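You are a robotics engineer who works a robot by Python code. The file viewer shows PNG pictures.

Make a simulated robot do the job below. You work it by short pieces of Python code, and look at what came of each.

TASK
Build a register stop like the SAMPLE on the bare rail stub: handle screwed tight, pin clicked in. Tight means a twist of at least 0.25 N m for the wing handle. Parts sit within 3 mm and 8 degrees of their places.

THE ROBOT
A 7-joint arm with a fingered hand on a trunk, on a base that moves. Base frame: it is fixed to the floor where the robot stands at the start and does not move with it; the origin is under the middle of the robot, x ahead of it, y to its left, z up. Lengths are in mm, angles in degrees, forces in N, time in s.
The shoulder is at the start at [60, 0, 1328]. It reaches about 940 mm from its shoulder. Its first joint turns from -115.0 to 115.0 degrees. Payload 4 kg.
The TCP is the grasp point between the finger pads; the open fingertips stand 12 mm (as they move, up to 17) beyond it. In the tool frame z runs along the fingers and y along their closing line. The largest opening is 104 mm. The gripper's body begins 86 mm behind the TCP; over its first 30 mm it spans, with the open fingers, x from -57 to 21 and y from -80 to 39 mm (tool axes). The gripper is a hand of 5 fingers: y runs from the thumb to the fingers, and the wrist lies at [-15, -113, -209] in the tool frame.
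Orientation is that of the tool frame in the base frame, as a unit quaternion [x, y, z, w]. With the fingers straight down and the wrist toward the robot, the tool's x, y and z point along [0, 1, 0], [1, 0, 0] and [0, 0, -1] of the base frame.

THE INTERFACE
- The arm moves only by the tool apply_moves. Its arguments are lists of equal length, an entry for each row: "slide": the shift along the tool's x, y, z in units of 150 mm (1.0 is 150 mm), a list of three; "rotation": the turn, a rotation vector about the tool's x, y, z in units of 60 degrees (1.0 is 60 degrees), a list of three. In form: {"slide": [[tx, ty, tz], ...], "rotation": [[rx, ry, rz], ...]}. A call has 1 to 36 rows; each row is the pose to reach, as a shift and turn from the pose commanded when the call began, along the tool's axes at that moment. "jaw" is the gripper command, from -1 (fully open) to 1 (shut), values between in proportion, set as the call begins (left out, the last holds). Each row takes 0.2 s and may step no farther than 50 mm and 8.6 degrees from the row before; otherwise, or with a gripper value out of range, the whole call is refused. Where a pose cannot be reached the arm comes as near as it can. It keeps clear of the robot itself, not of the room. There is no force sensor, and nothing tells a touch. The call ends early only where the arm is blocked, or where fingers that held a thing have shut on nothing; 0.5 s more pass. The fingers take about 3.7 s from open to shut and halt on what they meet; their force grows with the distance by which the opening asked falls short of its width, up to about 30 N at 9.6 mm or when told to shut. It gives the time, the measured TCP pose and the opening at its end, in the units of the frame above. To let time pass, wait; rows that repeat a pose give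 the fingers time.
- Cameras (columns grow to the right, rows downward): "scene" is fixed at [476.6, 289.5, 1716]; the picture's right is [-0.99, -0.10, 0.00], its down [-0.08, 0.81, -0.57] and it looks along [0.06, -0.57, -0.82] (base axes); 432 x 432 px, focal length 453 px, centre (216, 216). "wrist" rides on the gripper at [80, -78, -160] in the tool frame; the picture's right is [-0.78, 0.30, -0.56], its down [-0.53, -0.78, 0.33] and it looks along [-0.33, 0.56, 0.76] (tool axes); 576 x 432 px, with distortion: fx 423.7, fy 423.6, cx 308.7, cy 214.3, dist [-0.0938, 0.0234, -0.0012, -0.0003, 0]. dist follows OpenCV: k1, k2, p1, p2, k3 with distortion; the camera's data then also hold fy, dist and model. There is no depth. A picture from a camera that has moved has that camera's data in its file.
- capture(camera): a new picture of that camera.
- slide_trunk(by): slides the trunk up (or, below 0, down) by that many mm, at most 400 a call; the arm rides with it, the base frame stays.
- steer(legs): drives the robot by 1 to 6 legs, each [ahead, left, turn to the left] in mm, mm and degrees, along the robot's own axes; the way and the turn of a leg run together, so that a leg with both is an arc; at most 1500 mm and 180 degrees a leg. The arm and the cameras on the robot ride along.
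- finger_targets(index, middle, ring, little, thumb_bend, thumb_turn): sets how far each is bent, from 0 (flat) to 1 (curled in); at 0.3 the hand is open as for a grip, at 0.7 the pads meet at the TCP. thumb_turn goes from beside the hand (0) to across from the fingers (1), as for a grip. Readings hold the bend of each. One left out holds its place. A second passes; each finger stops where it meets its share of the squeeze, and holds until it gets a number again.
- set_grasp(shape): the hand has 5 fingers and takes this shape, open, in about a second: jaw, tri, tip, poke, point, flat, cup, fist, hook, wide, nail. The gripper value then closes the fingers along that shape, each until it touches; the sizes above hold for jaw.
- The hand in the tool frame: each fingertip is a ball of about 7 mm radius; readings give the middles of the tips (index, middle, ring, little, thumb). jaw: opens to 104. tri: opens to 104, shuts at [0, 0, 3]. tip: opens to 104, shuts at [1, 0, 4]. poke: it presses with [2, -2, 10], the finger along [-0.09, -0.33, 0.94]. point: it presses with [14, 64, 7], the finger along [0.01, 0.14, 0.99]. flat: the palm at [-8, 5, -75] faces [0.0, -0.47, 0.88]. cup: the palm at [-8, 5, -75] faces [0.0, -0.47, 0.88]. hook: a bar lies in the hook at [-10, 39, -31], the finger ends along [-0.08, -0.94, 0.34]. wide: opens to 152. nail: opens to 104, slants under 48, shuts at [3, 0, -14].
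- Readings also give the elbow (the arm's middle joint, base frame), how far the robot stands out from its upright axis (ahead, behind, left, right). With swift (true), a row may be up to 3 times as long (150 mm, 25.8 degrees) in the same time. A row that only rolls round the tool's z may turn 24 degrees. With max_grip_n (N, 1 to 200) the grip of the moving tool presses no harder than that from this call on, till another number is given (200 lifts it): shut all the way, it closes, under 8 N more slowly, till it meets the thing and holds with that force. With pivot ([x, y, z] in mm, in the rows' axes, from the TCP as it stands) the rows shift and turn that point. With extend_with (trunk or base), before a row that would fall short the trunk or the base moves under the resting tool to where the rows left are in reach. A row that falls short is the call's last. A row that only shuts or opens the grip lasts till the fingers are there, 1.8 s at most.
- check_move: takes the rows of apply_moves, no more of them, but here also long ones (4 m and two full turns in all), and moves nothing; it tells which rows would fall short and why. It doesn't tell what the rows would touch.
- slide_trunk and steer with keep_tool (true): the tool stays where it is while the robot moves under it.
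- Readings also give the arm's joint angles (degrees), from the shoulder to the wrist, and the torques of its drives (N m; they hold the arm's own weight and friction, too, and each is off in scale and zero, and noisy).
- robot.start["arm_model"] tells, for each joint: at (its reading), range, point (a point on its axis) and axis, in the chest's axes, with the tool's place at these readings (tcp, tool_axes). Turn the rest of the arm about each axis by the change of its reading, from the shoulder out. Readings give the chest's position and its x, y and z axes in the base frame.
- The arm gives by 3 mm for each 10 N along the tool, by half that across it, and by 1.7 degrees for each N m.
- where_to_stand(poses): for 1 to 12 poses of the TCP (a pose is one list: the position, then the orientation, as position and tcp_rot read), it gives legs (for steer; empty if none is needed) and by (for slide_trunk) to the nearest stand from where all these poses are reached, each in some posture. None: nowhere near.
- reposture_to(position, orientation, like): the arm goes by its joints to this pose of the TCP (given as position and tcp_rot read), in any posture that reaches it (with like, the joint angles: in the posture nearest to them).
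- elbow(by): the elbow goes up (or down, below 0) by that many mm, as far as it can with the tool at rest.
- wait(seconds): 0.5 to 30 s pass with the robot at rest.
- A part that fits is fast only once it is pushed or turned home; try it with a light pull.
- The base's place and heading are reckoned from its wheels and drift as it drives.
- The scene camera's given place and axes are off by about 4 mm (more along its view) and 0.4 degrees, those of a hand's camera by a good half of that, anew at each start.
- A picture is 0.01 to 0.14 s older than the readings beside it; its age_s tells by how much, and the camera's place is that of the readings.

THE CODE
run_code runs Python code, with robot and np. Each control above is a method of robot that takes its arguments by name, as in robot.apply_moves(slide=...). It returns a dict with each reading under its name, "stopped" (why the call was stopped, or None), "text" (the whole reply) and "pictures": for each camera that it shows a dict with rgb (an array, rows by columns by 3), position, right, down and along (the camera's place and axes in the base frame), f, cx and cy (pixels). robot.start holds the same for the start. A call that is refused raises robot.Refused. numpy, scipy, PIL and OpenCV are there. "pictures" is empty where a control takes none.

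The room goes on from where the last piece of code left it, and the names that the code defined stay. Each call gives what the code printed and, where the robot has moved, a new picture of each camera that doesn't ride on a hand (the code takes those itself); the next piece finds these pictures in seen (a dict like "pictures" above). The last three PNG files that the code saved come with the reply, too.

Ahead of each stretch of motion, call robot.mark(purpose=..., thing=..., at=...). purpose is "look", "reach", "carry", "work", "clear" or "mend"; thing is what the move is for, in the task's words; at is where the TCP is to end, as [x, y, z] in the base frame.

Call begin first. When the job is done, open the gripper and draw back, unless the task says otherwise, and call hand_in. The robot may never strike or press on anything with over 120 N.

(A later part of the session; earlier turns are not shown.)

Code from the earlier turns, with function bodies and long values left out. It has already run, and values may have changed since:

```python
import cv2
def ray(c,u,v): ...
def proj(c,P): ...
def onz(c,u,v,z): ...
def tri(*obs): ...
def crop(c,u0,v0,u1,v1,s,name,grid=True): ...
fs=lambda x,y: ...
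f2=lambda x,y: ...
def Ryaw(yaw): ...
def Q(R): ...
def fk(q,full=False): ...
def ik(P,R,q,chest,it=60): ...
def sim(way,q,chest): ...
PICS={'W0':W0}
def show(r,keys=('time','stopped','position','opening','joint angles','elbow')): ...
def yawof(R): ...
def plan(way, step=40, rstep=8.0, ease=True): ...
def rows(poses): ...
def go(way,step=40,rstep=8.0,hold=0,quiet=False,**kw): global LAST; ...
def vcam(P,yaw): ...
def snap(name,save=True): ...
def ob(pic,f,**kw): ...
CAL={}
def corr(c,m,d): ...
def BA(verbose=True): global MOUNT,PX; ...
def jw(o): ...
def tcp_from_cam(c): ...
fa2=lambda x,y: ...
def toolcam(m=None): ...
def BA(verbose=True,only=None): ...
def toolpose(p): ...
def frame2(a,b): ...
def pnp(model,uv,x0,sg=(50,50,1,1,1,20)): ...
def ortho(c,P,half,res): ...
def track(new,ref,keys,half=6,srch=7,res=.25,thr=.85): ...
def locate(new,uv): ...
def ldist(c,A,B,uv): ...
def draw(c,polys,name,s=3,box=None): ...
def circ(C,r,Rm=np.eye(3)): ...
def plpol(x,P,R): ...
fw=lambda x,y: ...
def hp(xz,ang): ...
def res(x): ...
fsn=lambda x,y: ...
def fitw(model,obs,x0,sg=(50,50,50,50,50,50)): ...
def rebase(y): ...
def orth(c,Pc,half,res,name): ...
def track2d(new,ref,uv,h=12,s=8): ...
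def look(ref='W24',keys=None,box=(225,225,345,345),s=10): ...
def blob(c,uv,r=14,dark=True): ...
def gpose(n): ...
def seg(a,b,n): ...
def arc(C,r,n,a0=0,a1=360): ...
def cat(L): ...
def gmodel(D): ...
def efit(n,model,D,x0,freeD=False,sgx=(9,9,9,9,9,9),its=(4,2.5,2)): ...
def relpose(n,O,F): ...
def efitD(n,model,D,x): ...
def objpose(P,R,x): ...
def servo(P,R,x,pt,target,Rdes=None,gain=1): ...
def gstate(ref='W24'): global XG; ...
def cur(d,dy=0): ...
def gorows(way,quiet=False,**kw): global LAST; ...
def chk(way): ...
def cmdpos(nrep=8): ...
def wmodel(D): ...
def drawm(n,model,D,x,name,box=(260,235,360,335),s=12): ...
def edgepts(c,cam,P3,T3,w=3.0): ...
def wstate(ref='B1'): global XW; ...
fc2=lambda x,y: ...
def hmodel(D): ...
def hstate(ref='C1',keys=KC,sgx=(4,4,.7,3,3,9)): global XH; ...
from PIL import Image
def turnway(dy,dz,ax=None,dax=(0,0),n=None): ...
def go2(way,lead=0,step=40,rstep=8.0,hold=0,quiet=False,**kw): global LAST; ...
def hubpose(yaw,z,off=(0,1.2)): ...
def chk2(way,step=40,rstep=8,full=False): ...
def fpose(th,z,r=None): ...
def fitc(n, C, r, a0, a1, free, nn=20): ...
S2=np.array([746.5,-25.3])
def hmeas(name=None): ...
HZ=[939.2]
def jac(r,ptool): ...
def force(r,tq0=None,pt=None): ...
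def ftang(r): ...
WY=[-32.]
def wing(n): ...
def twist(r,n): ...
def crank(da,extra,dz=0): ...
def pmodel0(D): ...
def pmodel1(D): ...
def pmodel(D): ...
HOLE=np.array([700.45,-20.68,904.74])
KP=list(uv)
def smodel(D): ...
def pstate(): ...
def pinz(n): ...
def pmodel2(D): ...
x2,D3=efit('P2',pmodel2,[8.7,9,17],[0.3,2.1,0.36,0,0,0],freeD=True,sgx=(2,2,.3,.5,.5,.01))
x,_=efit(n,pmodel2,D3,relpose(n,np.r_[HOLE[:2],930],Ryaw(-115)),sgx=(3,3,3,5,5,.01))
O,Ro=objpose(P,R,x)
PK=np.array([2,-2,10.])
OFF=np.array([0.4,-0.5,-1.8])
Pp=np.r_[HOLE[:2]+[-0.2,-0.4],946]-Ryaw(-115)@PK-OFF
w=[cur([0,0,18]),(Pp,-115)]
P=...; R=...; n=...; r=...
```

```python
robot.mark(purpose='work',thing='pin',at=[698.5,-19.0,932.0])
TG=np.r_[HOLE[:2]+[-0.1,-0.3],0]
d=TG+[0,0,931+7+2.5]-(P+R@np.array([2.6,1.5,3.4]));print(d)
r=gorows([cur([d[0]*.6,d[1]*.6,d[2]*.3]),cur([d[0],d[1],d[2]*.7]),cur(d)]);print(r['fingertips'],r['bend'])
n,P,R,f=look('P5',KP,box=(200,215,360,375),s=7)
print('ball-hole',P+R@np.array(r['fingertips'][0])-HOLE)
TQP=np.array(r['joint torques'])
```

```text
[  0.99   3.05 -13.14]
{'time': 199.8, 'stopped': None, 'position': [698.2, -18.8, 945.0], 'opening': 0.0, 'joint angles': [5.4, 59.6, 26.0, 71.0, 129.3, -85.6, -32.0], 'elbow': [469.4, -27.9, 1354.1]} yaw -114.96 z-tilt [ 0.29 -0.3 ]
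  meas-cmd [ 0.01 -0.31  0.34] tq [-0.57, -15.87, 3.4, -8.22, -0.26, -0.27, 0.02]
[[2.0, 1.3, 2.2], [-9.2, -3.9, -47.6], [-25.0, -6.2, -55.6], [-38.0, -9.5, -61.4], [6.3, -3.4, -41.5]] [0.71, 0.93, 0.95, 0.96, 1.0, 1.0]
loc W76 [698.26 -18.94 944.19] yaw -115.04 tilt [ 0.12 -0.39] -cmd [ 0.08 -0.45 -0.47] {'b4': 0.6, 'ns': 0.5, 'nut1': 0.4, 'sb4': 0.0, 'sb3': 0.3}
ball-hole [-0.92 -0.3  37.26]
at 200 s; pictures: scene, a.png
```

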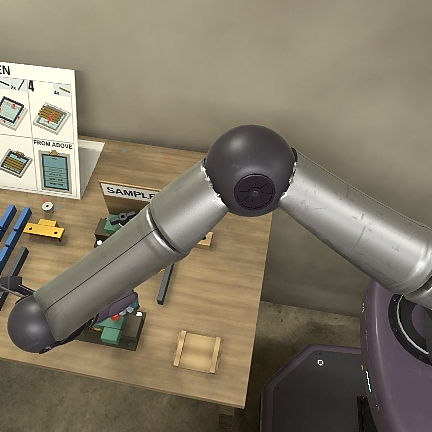

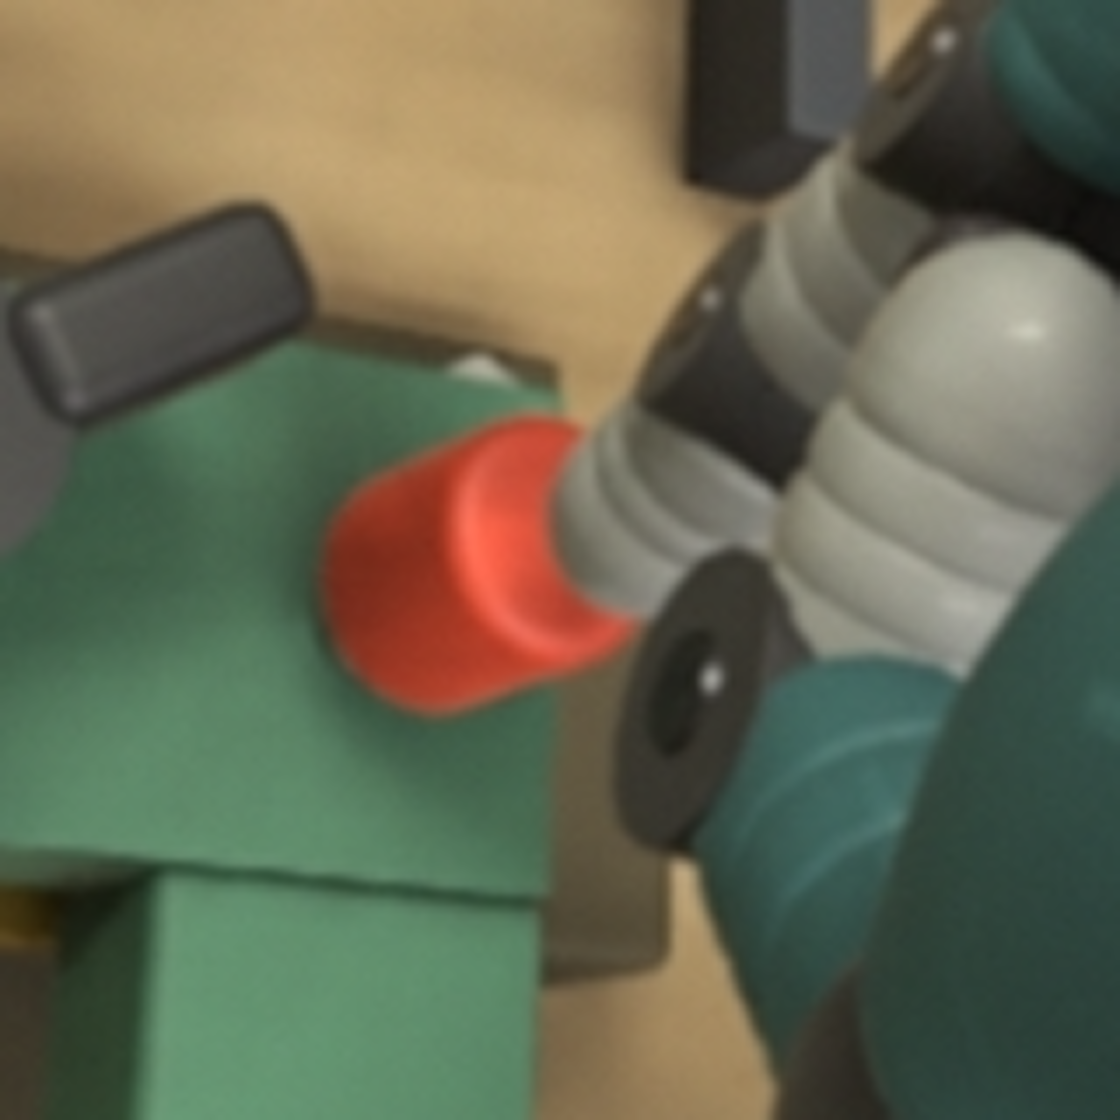

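```python
def pinb(n):
    cam=CAL[n];im=PICS[n]['rgb'].astype(float);red=(im[...,0]-im[...,1])/(im.sum(2)+20)
    u=proj(cam,np.r_[HOLE[:2],915])[0];u0,v0=int(u[0])-45,int(u[1])-35
    a=cv2.resize(red[v0:v0+70,u0:u0+90],None,fx=8,fy=8,interpolation=cv2.INTER_CUBIC);yy,xx=np.nonzero(a>.2)
    U=np.c_[u0+(xx+.5)/8-.5,v0+(yy+.5)/8-.5];d=proj(cam,np.r_[HOLE[:2],916])[0]-u;d/=np.linalg.norm(d)
    zs=np.arange(895,940,.05);bot=[(proj(cam,arc(np.r_[HOLE[:2],z],9.2,60)[0])@d).min() for z in zs]
    zt=zs[np.argmin(abs(np.array(bot)-(U@d).min()))];print(n,'head bottom over block',round(zt-HOLE[2],2));return zt-HOLE[2]
for k in ('W72','W74','W75','W76'):pinb(k)
def press(ds,lat=(0,0)):
    r=gorows([cur([lat[0],lat[1],-d]) for d in ds]);print(r['fingertips'][0],'F',force(r,TQP))
    n,P,R,f=look('P5',KP,box=(200,215,360,375),s=7)
    print('ball-hole',P+R@np.array(r['fingertips'][0])-HOLE);return pinb(n),n,P,R
g,n,P,R=press([4,8,11,14],(0.6,0))
```

```text
W72 head bottom over block 8.46
W74 head bottom over block 9.36
W75 head bottom over block 9.61
W76 head bottom over block 9.76
{'time': 201.3, 'stopped': None, 'position': [699.8, -20.1, 936.8], 'opening': 0.0, 'joint angles': [5.3, 60.7, 25.8, 70.5, 128.8, -85.0, -31.5], 'elbow': [470.9, -27.3, 1348.4]} yaw -115.18 z-tilt [ 0.46 -0.57]
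  meas-cmd [ 1.01 -1.61  6.14] tq [-0.76, -11.16, 3.39, -4.23, 0.49, 0.27, -0.14]
[3.2, -2.1, 2.2] F [-1.44 -0.24 -9.62]
loc W77 [699.99 -19.91 935.64] yaw -115.08 tilt [ 0.44 -0.55] -cmd [ 1.2  -1.42  4.98] {'b4': 0.7, 'ns': 0.5, 'nut1': 0.5, 'sb4': 0.1, 'sb3': 0.3}
ball-hole [ 3.34  1.29 28.73]
W77 head bottom over block 4.26
at 201 s; pictures: scene, a.png
```

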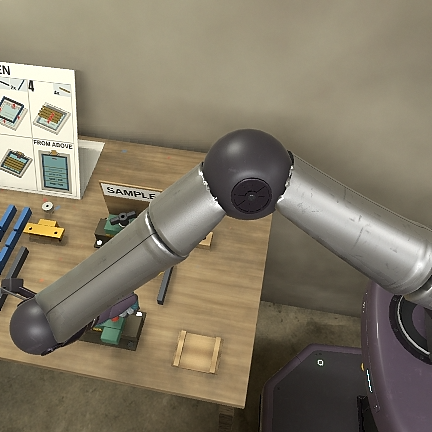

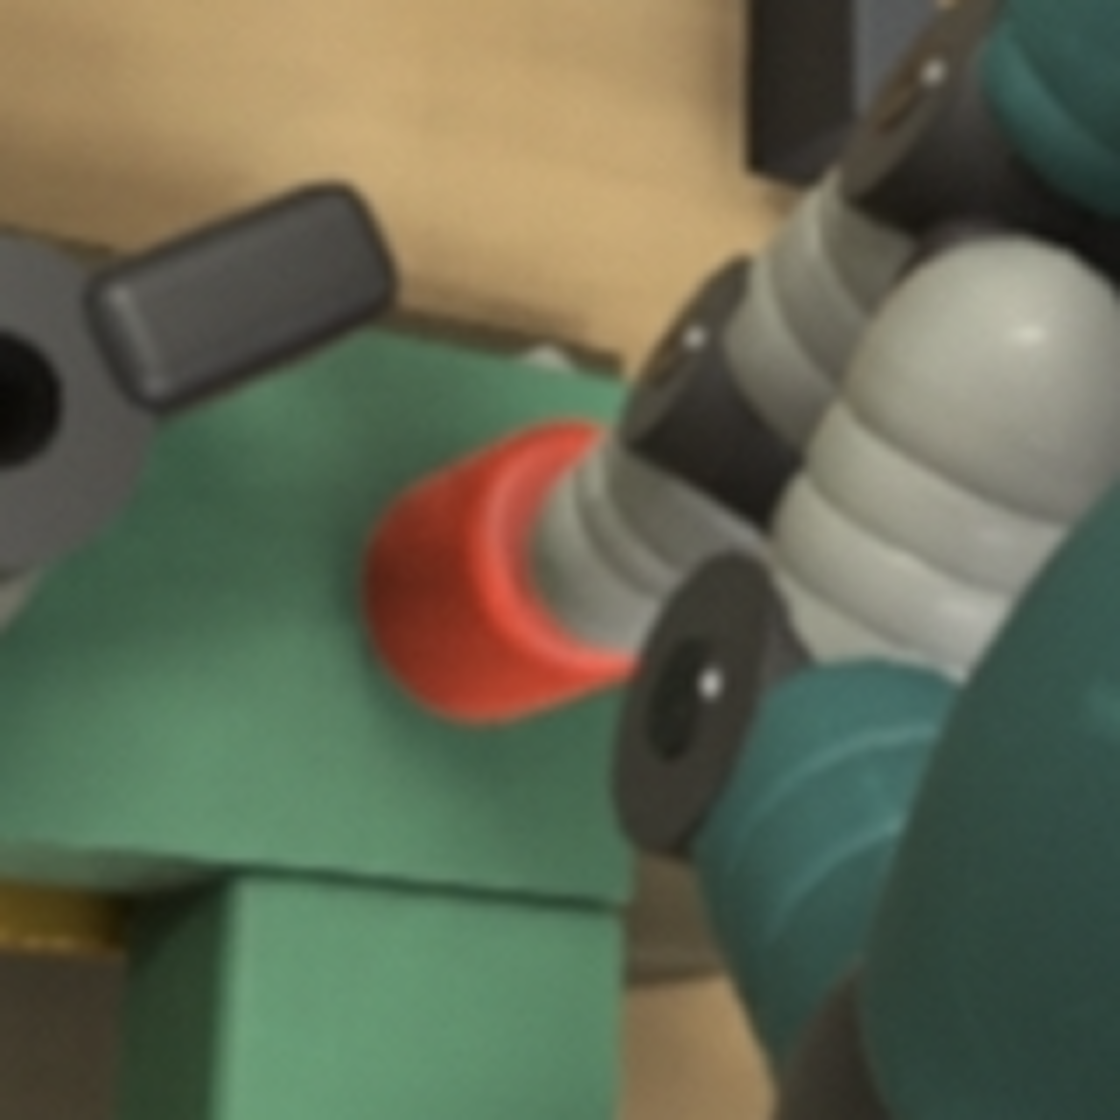

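```python
g,n,P,R=press([2.5,5,7],(-1.2,-0.3))
```

```text
{'time': 202.6, 'stopped': None, 'position': [700.0, -18.3, 932.5], 'opening': 0.0, 'joint angles': [5.1, 61.2, 25.7, 70.4, 128.6, -84.7, -31.1], 'elbow': [471.4, -27.3, 1345.3]} yaw -115.07 z-tilt [ 0.68 -0.62]
  meas-cmd [2.41 0.49 8.84] tq [-1.03, -8.72, 3.49, -1.99, 0.89, 0.8, -0.17]
[3.2, -2.1, 2.2] F [ -1.37  -0.21 -15.4 ]
loc W78 [699.52 -19.27 931.43] yaw -115.05 tilt [ 0.61 -0.72] -cmd [ 1.93 -0.48  7.77] {'b4': 0.7, 'ns': 0.4, 'nut1': 0.5, 'sb4': 0.0, 'sb3': 0.4}
ball-hole [ 2.88  1.93 24.53]
W78 head bottom over block 1.61
at 203 s; pictures: scene, a.png
```

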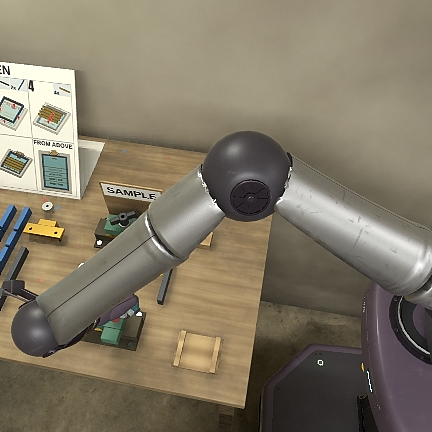

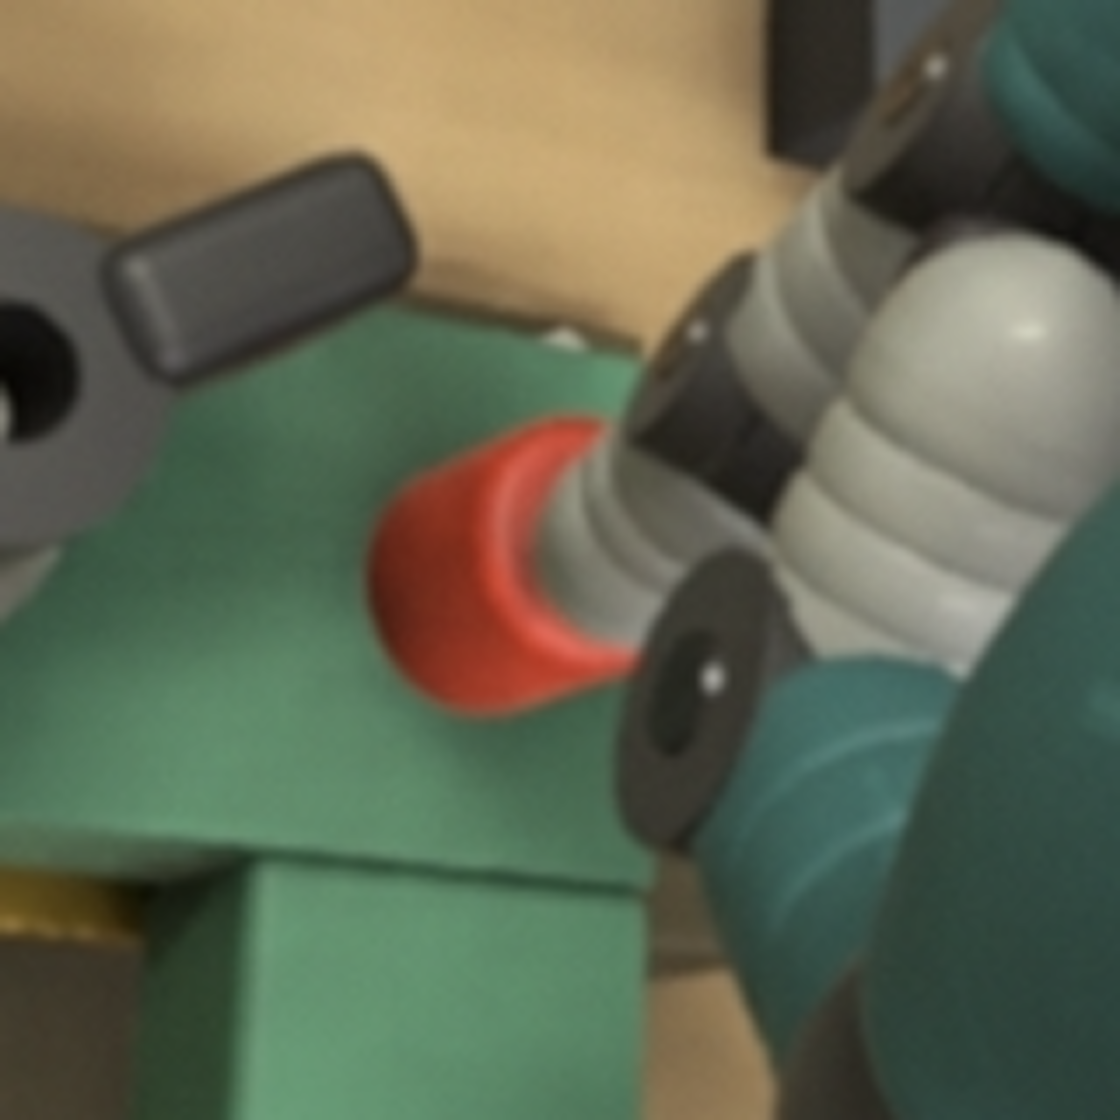

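```python
g,n,P,R=press([2,4,6],(-0.6,-0.3))
```

```text
{'time': 203.7, 'stopped': None, 'position': [697.7, -19.7, 932.3], 'opening': 0.0, 'joint angles': [5.1, 61.2, 25.6, 70.5, 128.3, -84.5, -30.8], 'elbow': [472.1, -26.3, 1348.1]} yaw -115.07 z-tilt [ 0.91 -0.67]
  meas-cmd [ 0.71 -0.61 14.64] tq [0.02, -5.12, 2.69, 1.55, 1.34, 1.77, -0.23]
[3.2, -2.1, 2.2] F [ -0.5   -1.4  -25.99]
loc W79 [699.33 -19.94 930.91] yaw -115.05 tilt [ 0.93 -0.97] -cmd [ 2.34 -0.85 13.25] {'b4': 0.4, 'ns': 0.2, 'nut1': 0.5, 'sb4': 0.2, 'sb3': 0.4}
ball-hole [ 2.7   1.25 24.02]
W79 head bottom over block 1.21
at 204 s; pictures: scene, a.png
```

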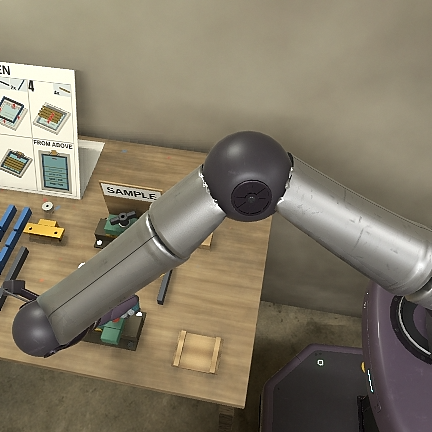

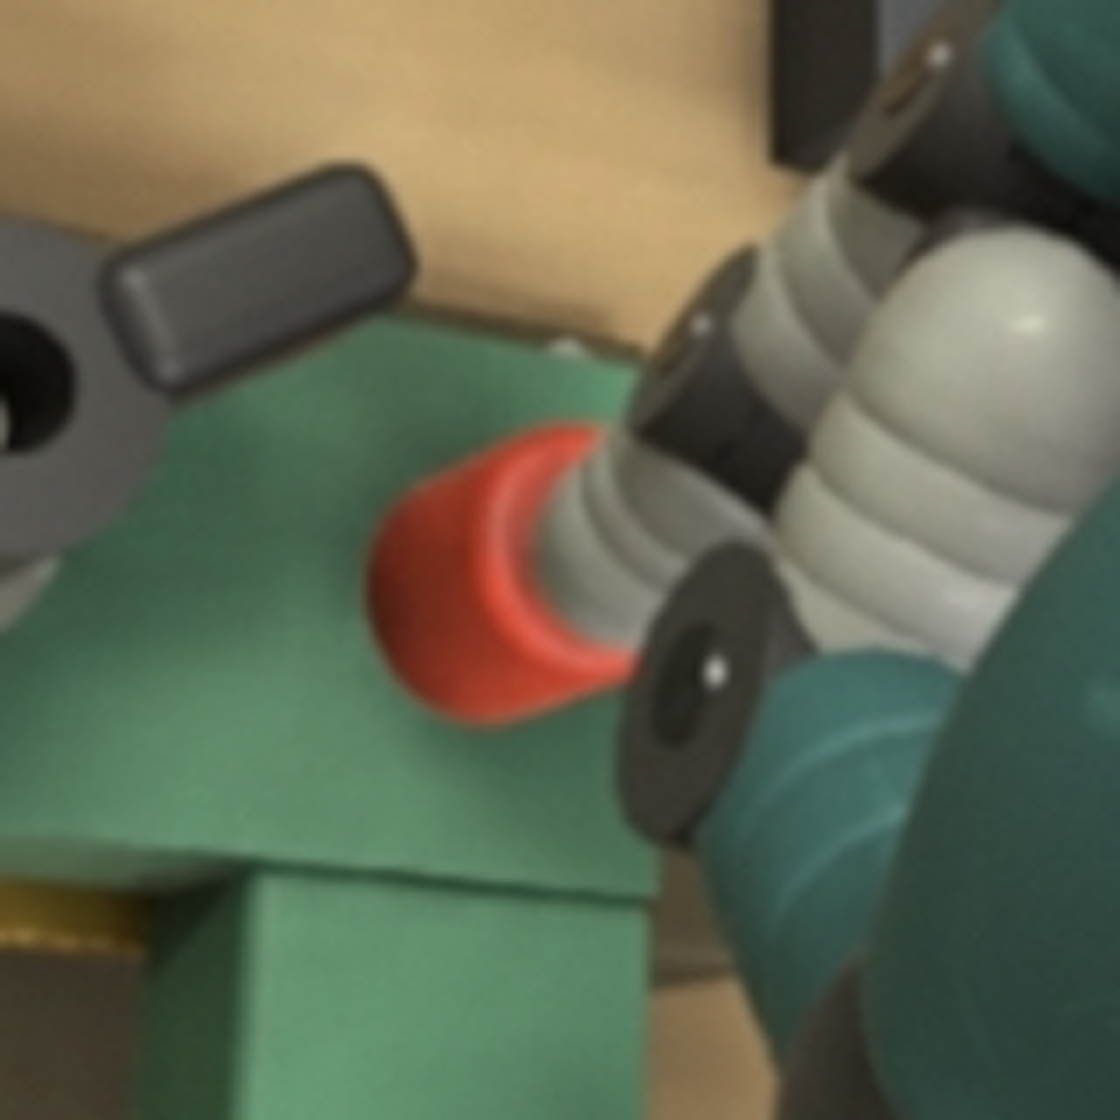

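```python
robot.mark(purpose='reach',thing='pin',at=[701.2,-19.2,920.0])
Pg=np.r_[HOLE[:2],921.7]-Ryaw(-115)@[0,1.6,-1.7]
w=[cur([1,0.5,8]),cur([1.6,0.6,17]),(np.r_[Pg[:2]-[1,0],946],-115),(np.r_[Pg[:2]-[0.3,-0.4],952],-115)]
r=gorows(w)
r=robot.set_grasp(shape='tri');LAST=r
n,P,R,f=look('P5',KP,box=(200,215,360,375),s=7);pinb(n);pinz(n)
x,_=efit(n,pmodel2,D3,relpose(n,np.r_[HOLE[:2],922],Ryaw(-115)),sgx=(3,3,3,5,5,.01))
O,Ro=objpose(P,R,x);print('top',O,'-hole',O-HOLE,'tilt',np.degrees(Ro[:2,2]))
snap('P7');print(r['fingertips'])
```

```text
{'time': 205.1, 'stopped': None, 'position': [701.9, -20.0, 951.9], 'opening': 0.0, 'joint angles': [5.6, 59.3, 26.5, 70.1, 129.2, -86.7, -32.7], 'elbow': [464.6, -31.0, 1353.7]} yaw -115.07 z-tilt [ 0.17 -0.27]
  meas-cmd [ 1.07 -1.17 -0.1 ] tq [-0.65, -16.23, 3.66, -8.32, -0.2, -0.42, 0.07]
loc W80 [701.56 -18.43 951.  ] yaw -115.0 tilt [ 0.14 -0.41] -cmd [ 0.73  0.4  -1.  ] {'b4': 0.6, 'ns': 0.4, 'nut1': 0.5, 'sb4': 0.1, 'sb3': 0.3}
W80 head bottom over block 1.71
W80 pin top z 922.35
W80 pose [-1.    3.33 30.45  0.85  1.79 -0.  ] sd [0.51 0.52 0.94 0.94 0.92 0.01] n 75 / 76 med 0.12 
top [699.31 -21.24 920.56] -hole [-1.14 -0.56 15.82] tilt [ 2.12 -0.39]
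[[8.1, 56.8, 3.0], [-9.4, 52.7, 4.8], [-25.0, -6.2, -55.6], [-37.5, -8.3, -62.1], [0.4, -56.3, 2.8]]
at 207 s; pictures: scene, a.png, w.png
```

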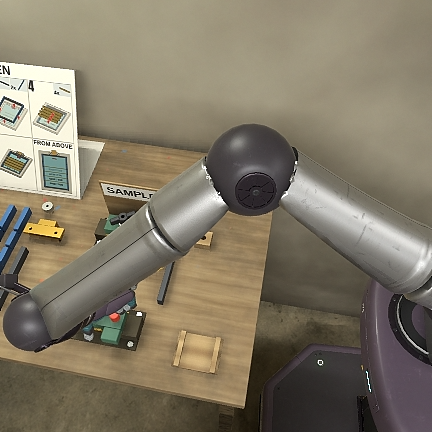

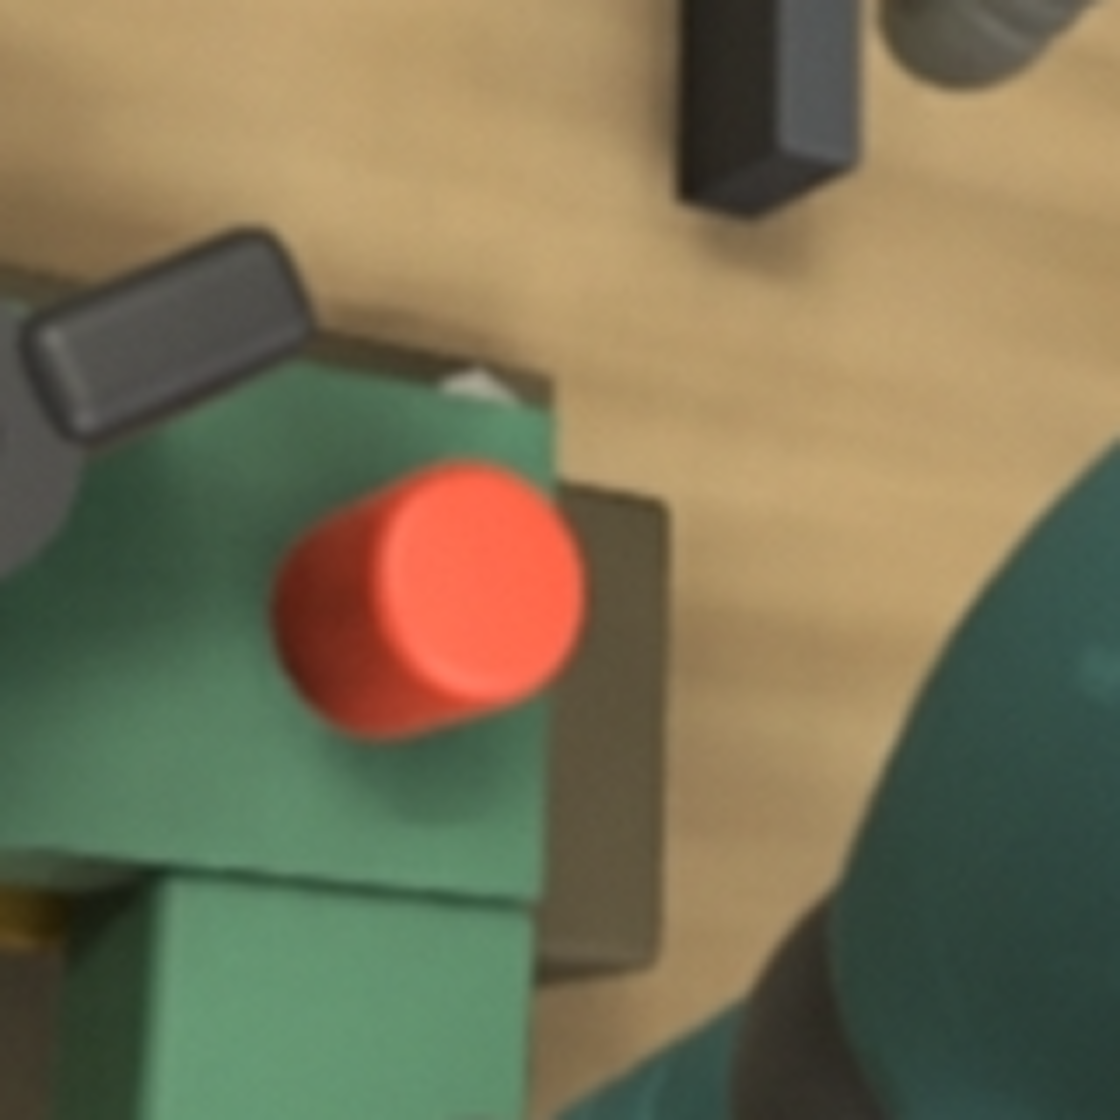

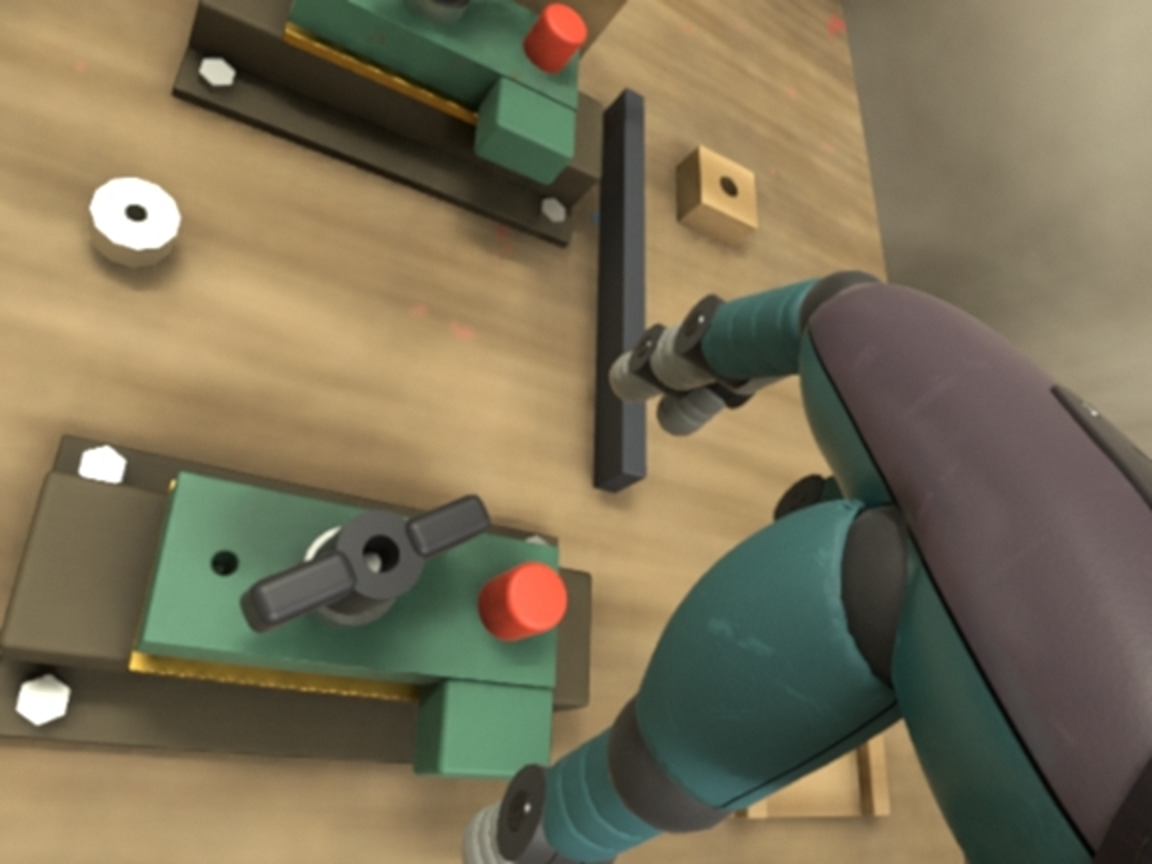

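```python
d=np.r_[Pg[:2],921.0]-P;print(d)
w=[cur([d[0]*min(1,s*2),d[1]*min(1,s*2),d[2]*s]) for s in (0.03,0.08,0.15,0.24,0.34,0.45,0.56,0.67,0.77,0.86,0.93,0.98,1)]
r=gorows(w,jaw=jw(26));print(r['fingertips'])
n,P,R,f=look('P5',KP,box=(200,215,360,375),s=7);print('pin in tool',R.T@(np.r_[HOLE[:2],921.7]-P));pinb(n);pinz(n)
TQP=np.array(r['joint torques'])
e=R.T@(np.r_[HOLE[:2],921.7]-P)
if abs(e[0])<1.6 and abs(e[1]-1.5)<2.5 and e[2]<1:
    r=gorows([cur([0,0,0])],jaw=1,max_grip_n=8);print(r['fingertips'],force(r,TQP,[0,0,4]))
    n,P,R,f=look('P5',KP,box=(200,215,360,375),s=7);pinb(n);pinz(n)
    r=gorows([cur([0,0,1.5]),cur([0,0,3])]);print(r['fingertips'],force(r,TQP,[0,0,4]))
    n,P,R,f=look('P5',KP,box=(200,215,360,375),s=7);pinb(n);pinz(n)
```

```text
[ -0.43  -0.8  -30.  ]
{'time': 212.9, 'stopped': None, 'position': [701.4, -18.9, 921.6], 'opening': 24.1, 'joint angles': [5.3, 62.5, 25.9, 69.7, 128.2, -84.5, -31.2], 'elbow': [475.0, -28.7, 1338.4]} yaw -115.07 z-tilt [ 0.17 -0.27]
  meas-cmd [ 1.01  0.73 -0.4 ] tq [-0.36, -15.97, 3.45, -7.81, -0.27, -0.29, 0.05]
[[8.8, 20.1, 4.3], [-8.8, 20.4, 4.2], [-25.0, -6.2, -55.6], [-36.1, -7.8, -61.6], [0.0, -21.3, 3.2]]
loc W81 [701.61 -19.23 921.58] yaw -115.0 tilt [ 0.07 -0.39] -cmd [ 1.22  0.41 -0.42] {'b4': 0.6, 'ns': 0.5, 'nut1': 0.6, 'sb3': 0.1}
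pin in tool [-0.44  1.81 -0.11]
W81 head bottom over block 1.51
W81 pin top z 922.25
{'time': 214.4, 'stopped': None, 'position': [700.2, -19.3, 920.9], 'opening': 11.2, 'joint angles': [5.3, 62.6, 25.9, 69.7, 128.1, -84.3, -31.1], 'elbow': [478.6, -30.7, 1338.5]} yaw -115.07 z-tilt [ 0.17 -0.27]
  meas-cmd [-0.19  0.33 -1.1 ] tq [-0.39, -16.36, 3.79, -7.46, -0.2, -0.42, 0.05]
[[9.5, 11.8, 3.0], [-9.4, 12.5, 3.5], [-25.4, -7.9, -61.6], [-36.3, -8.3, -66.2], [0.0, -12.9, 2.8]] [-0.51  0.3   0.75]
loc W82 [701.77 -19.74 920.52] yaw -114.95 tilt [ 0.09 -0.39] -cmd [ 1.38 -0.1  -1.48] {'b4': 0.7, 'ns': 0.5, 'nut1': 0.4, 'sb4': 0.5, 'sb3': 0.3}
W82 head bottom over block 1.46
W82 pin top z 922.0
{'time': 215.5, 'stopped': None, 'position': [700.7, -18.6, 923.3], 'opening': 9.0, 'joint angles': [5.3, 62.3, 26.0, 70.1, 128.2, -84.4, -31.0], 'elbow': [477.1, -28.9, 1340.7]} yaw -115.07 z-tilt [ 0.17 -0.27]
  meas-cmd [ 0.31  1.03 -1.7 ] tq [-1.12, -18.43, 4.9, -7.86, -0.11, -0.88, 0.02]
[[8.9, 12.5, 4.8], [-8.5, 13.3, 3.6], [-24.9, -5.1, -64.8], [-36.9, -4.8, -70.0], [0.8, -11.8, 2.6]] [-1.63  1.9   5.53]
loc W83 [701.28 -18.9  921.64] yaw -114.98 tilt [ 0.17 -0.4 ] -cmd [ 0.89  0.73 -3.36] {'b4': 0.6, 'ns': 0.4, 'nut1': 0.4, 'sb3': 0.3}
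W83 head bottom over block 1.51
W83 pin top z 921.95
at 216 s; pictures: scene, a.png
```

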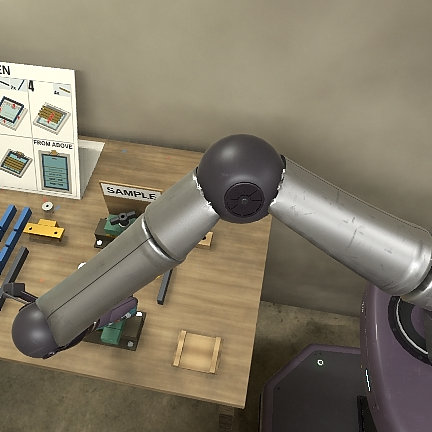

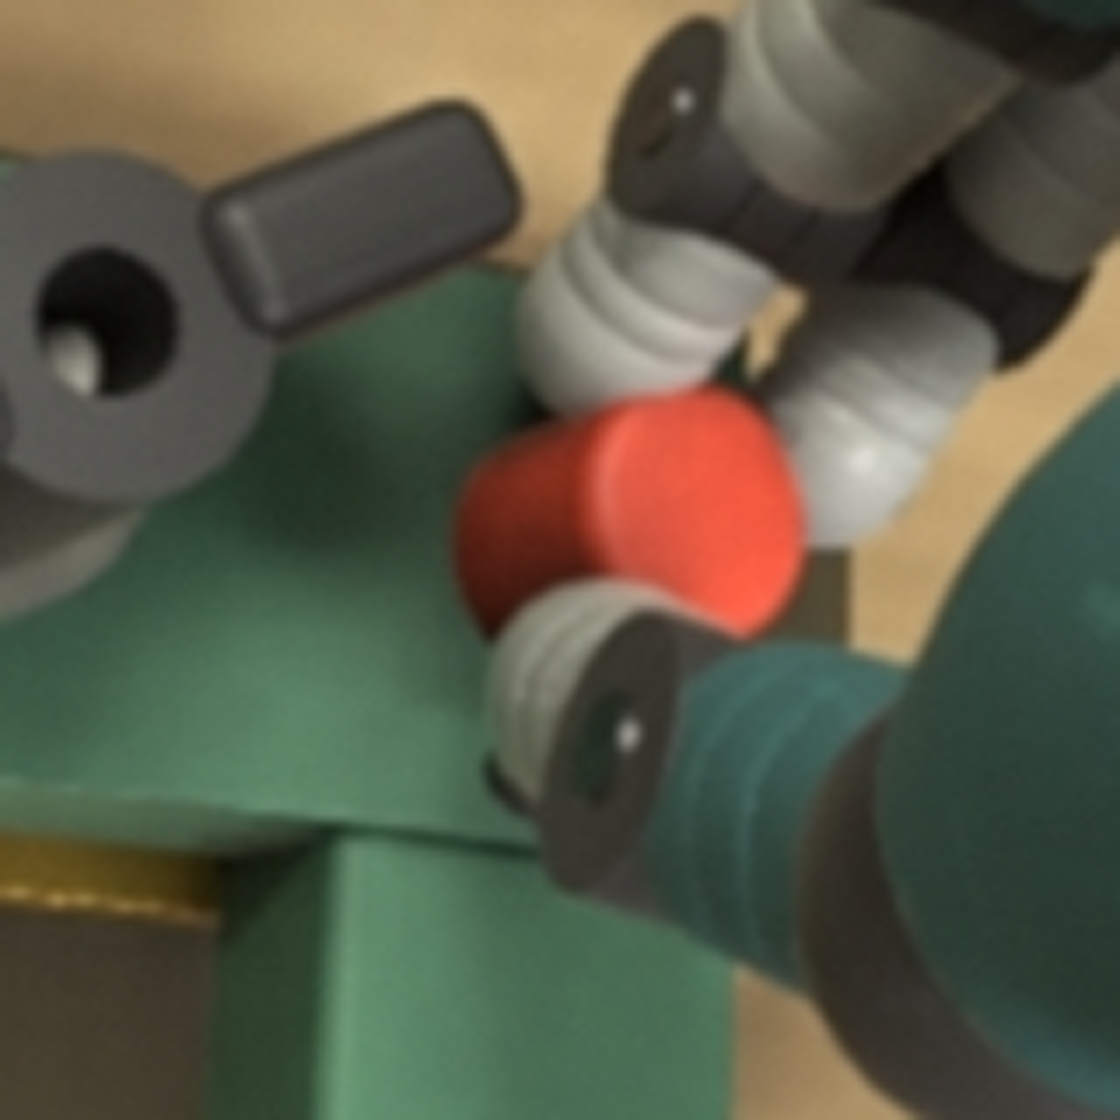

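```python
robot.mark(purpose='clear',thing='pin',at=[650,25,1020])
w=[cur([0,0,35]),(np.array([685,-8,990.]),-100),(np.array([650,25,1020.]),-60)]
if chk2(w):
    r=gorows([cur([0,0,-1])],jaw=jw(34),quiet=True);print(r['opening'])
    if r['opening']>25:
        r=go2(w,step=20,jaw=-1)
        c=snap('F1');P,R=locate('F1',track('F1','T3',['b4','b3','ns','nut1','sb4']))
        HZ[0]=934.6;WY[0]=-62;wing('F1');pinb('F1');pinz('F1')
        print('handle hole',fitc('F1',np.r_[S2,934.6],4.3,0,360,[0,2,3]))
        Image.fromarray(np.hstack([cv2.resize(x['rgb'],None,fx=2,fy=2,interpolation=cv2.INTER_CUBIC) for x in (robot.start['pictures']['scene'],robot.capture(camera='scene')['pictures']['scene'])])).save('s.png')
        crop(c,60,80,420,360,3,'a.png')
```

```text
9 every row is in reach
35.0
{'time': 219.8, 'stopped': None, 'position': [651.4, 27.7, 1020.1], 'opening': 97.1, 'joint angles': [10.5, 35.9, 34.6, 103.9, 110.4, -61.9, -57.3], 'elbow': [369.2, -37.0, 1461.7]} yaw -60.2 z-tilt [ 0.12 -0.44]
  meas-cmd [1.4 2.7 0.1] tq [0.31, -12.14, 3.81, -7.72, -0.4, -0.09, 0.0]
loc F1 [ 650.84   28.2  1019.57] yaw -60.19 tilt [ 0.12 -0.4 ] -cmd [ 0.84  3.2  -0.43] {'b4': 0.1, 'b3': 0.2, 'nut1': 0.1, 'sb4': 0.2}
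F1 pose [56.7  93.39 85.32  0.59 -0.25  1.55] sd [0.06 0.25 0.36 0.33 0.25 0.26] n 86 / 94 med 0.1 
wing heading 28.26 [746.65 -25.23 934.82]
F1 head bottom over block 1.16
F1 pin top z 922.75
handle hole (array([746.71, -25.3 , 934.7 ,   4.29]), np.int64(20), 0.06)
at 221 s; pictures: scene, w.png, s.png, a.png
```

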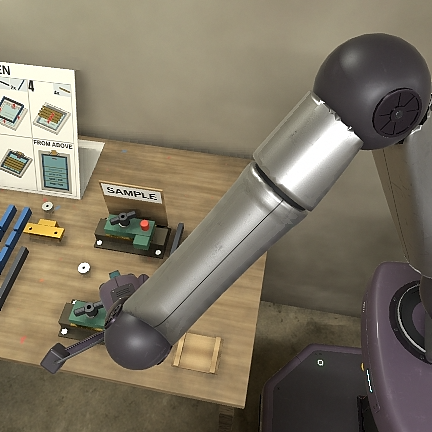

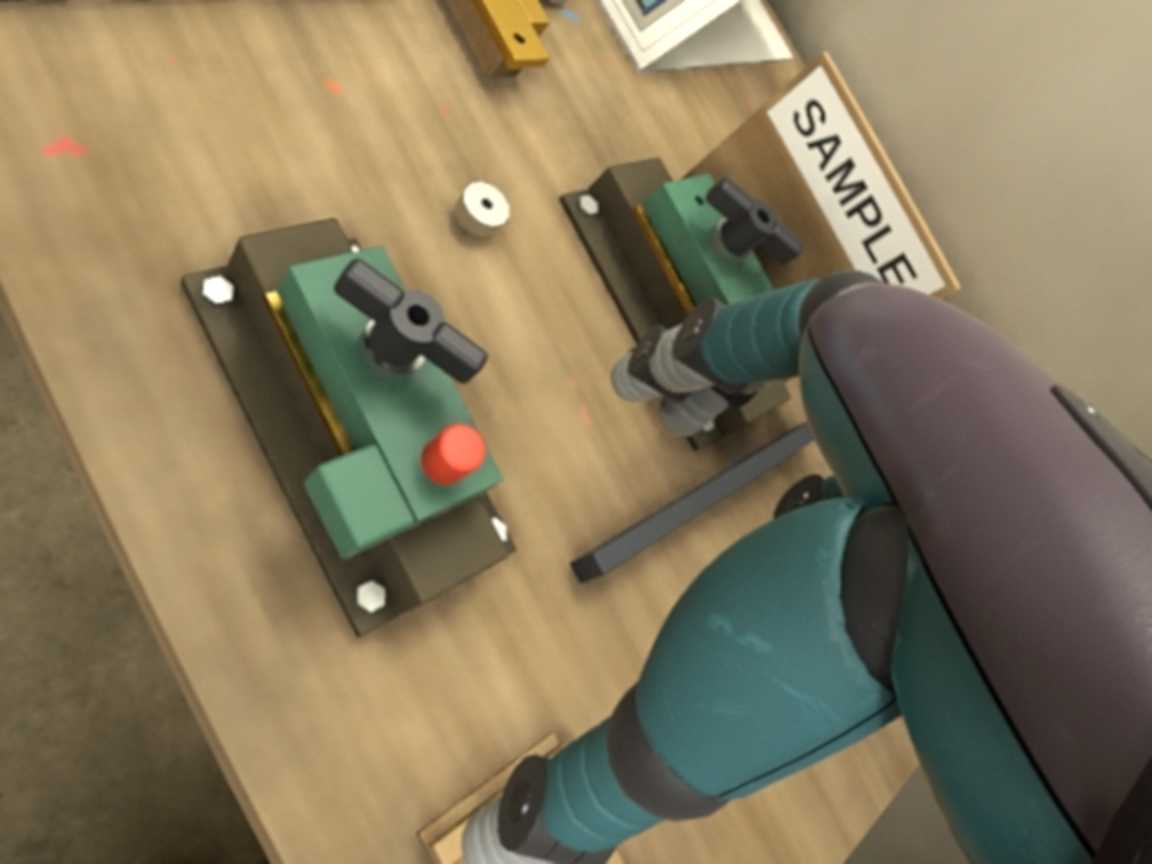

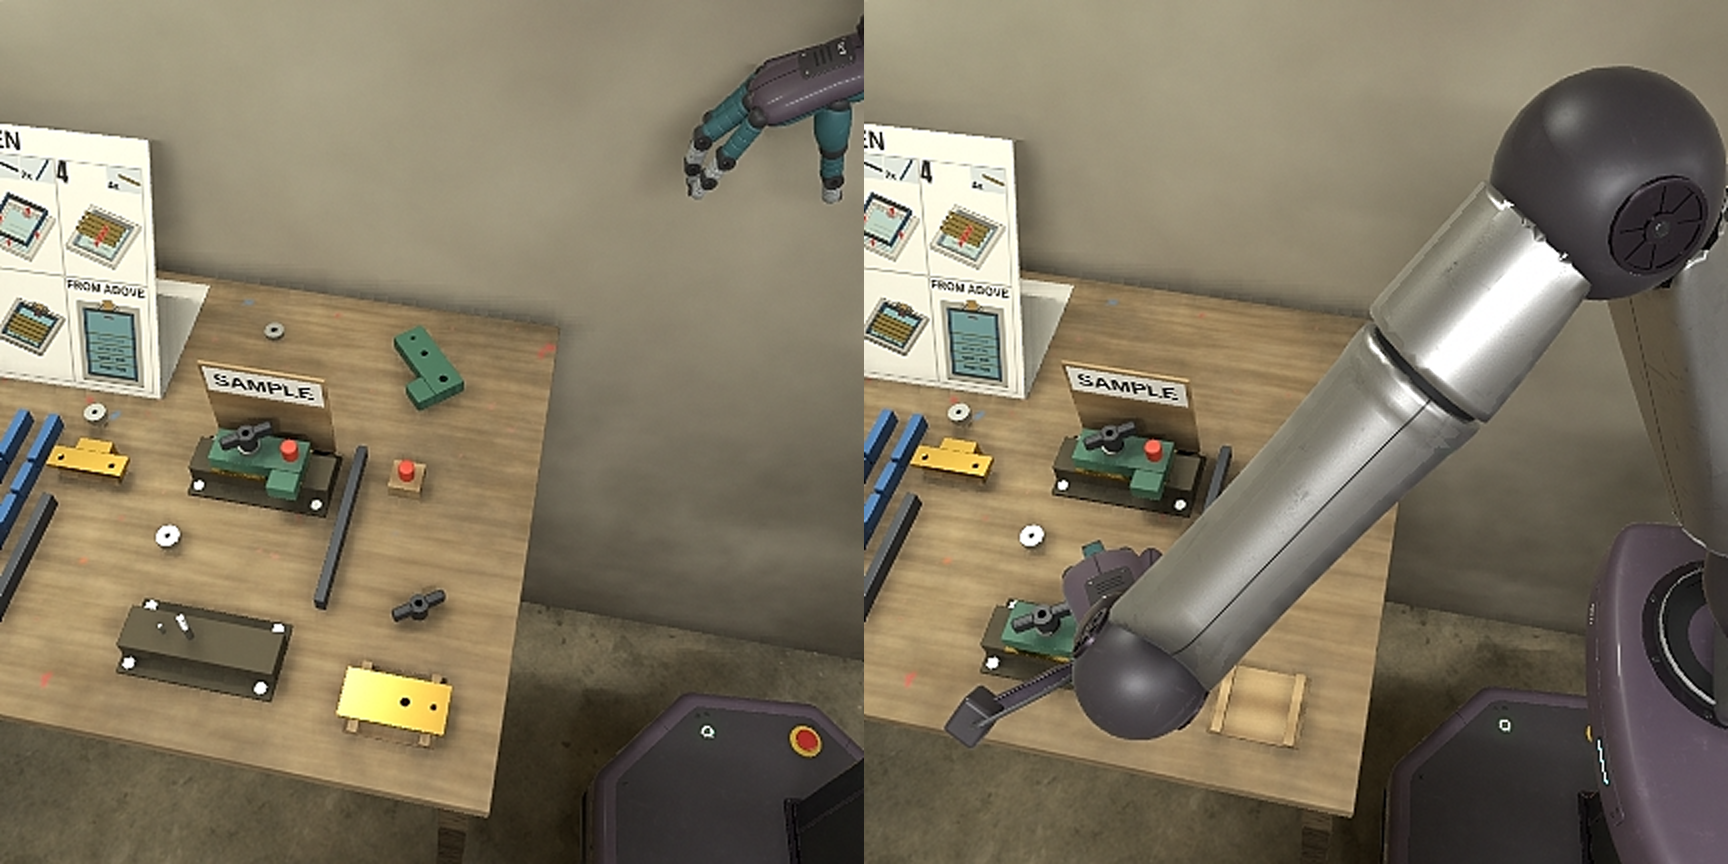

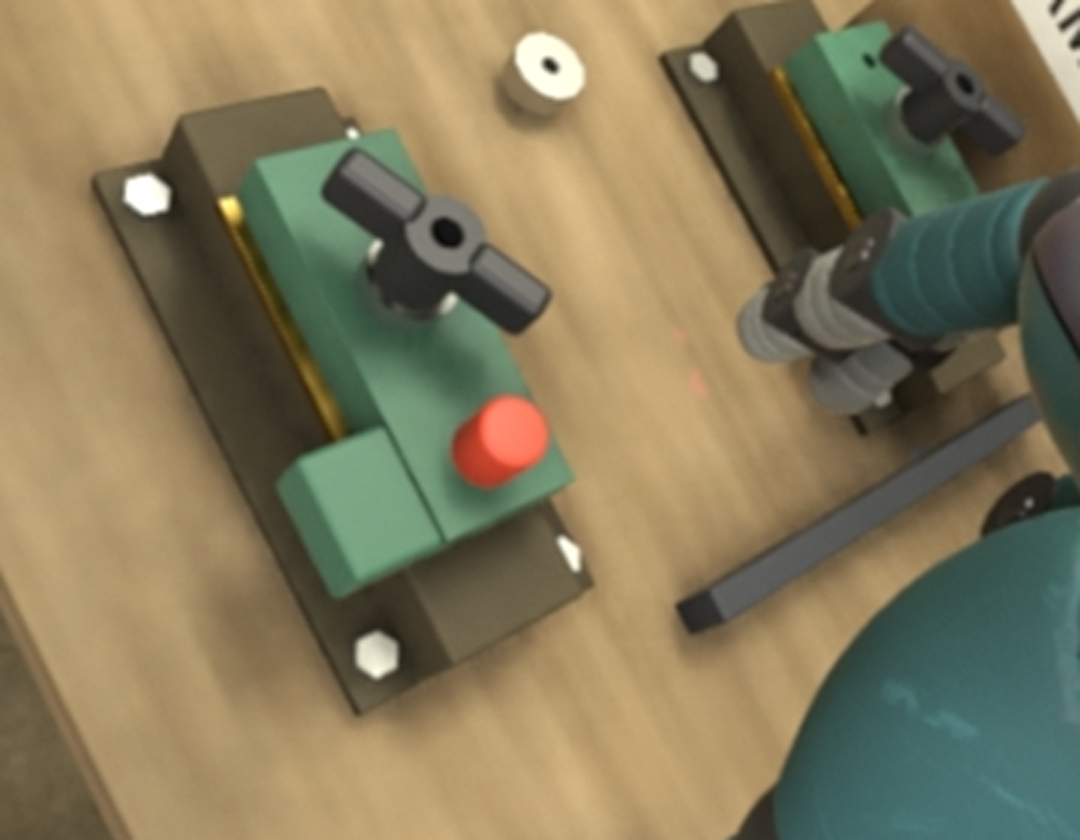

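```python
H0=HOLE.copy()
print('mine');[ (pinz(k),pinb(k)) for k in ('W80','F1')]
HOLE=np.r_[PX['spin'][:2],904.74];print('sample')
for k in ('T61','T62'): pinz(k)
HOLE=H0
```

```text
mine
W80 pin top z 922.35
W80 head bottom over block 1.71
F1 pin top z 922.75
F1 head bottom over block 1.16
sample
T61 pin top z 923.1
T62 pin top z 923.05
at 221 s; pictures: none, as the robot has not moved
```

Request:
hand_in()

```text
Handed in.
```

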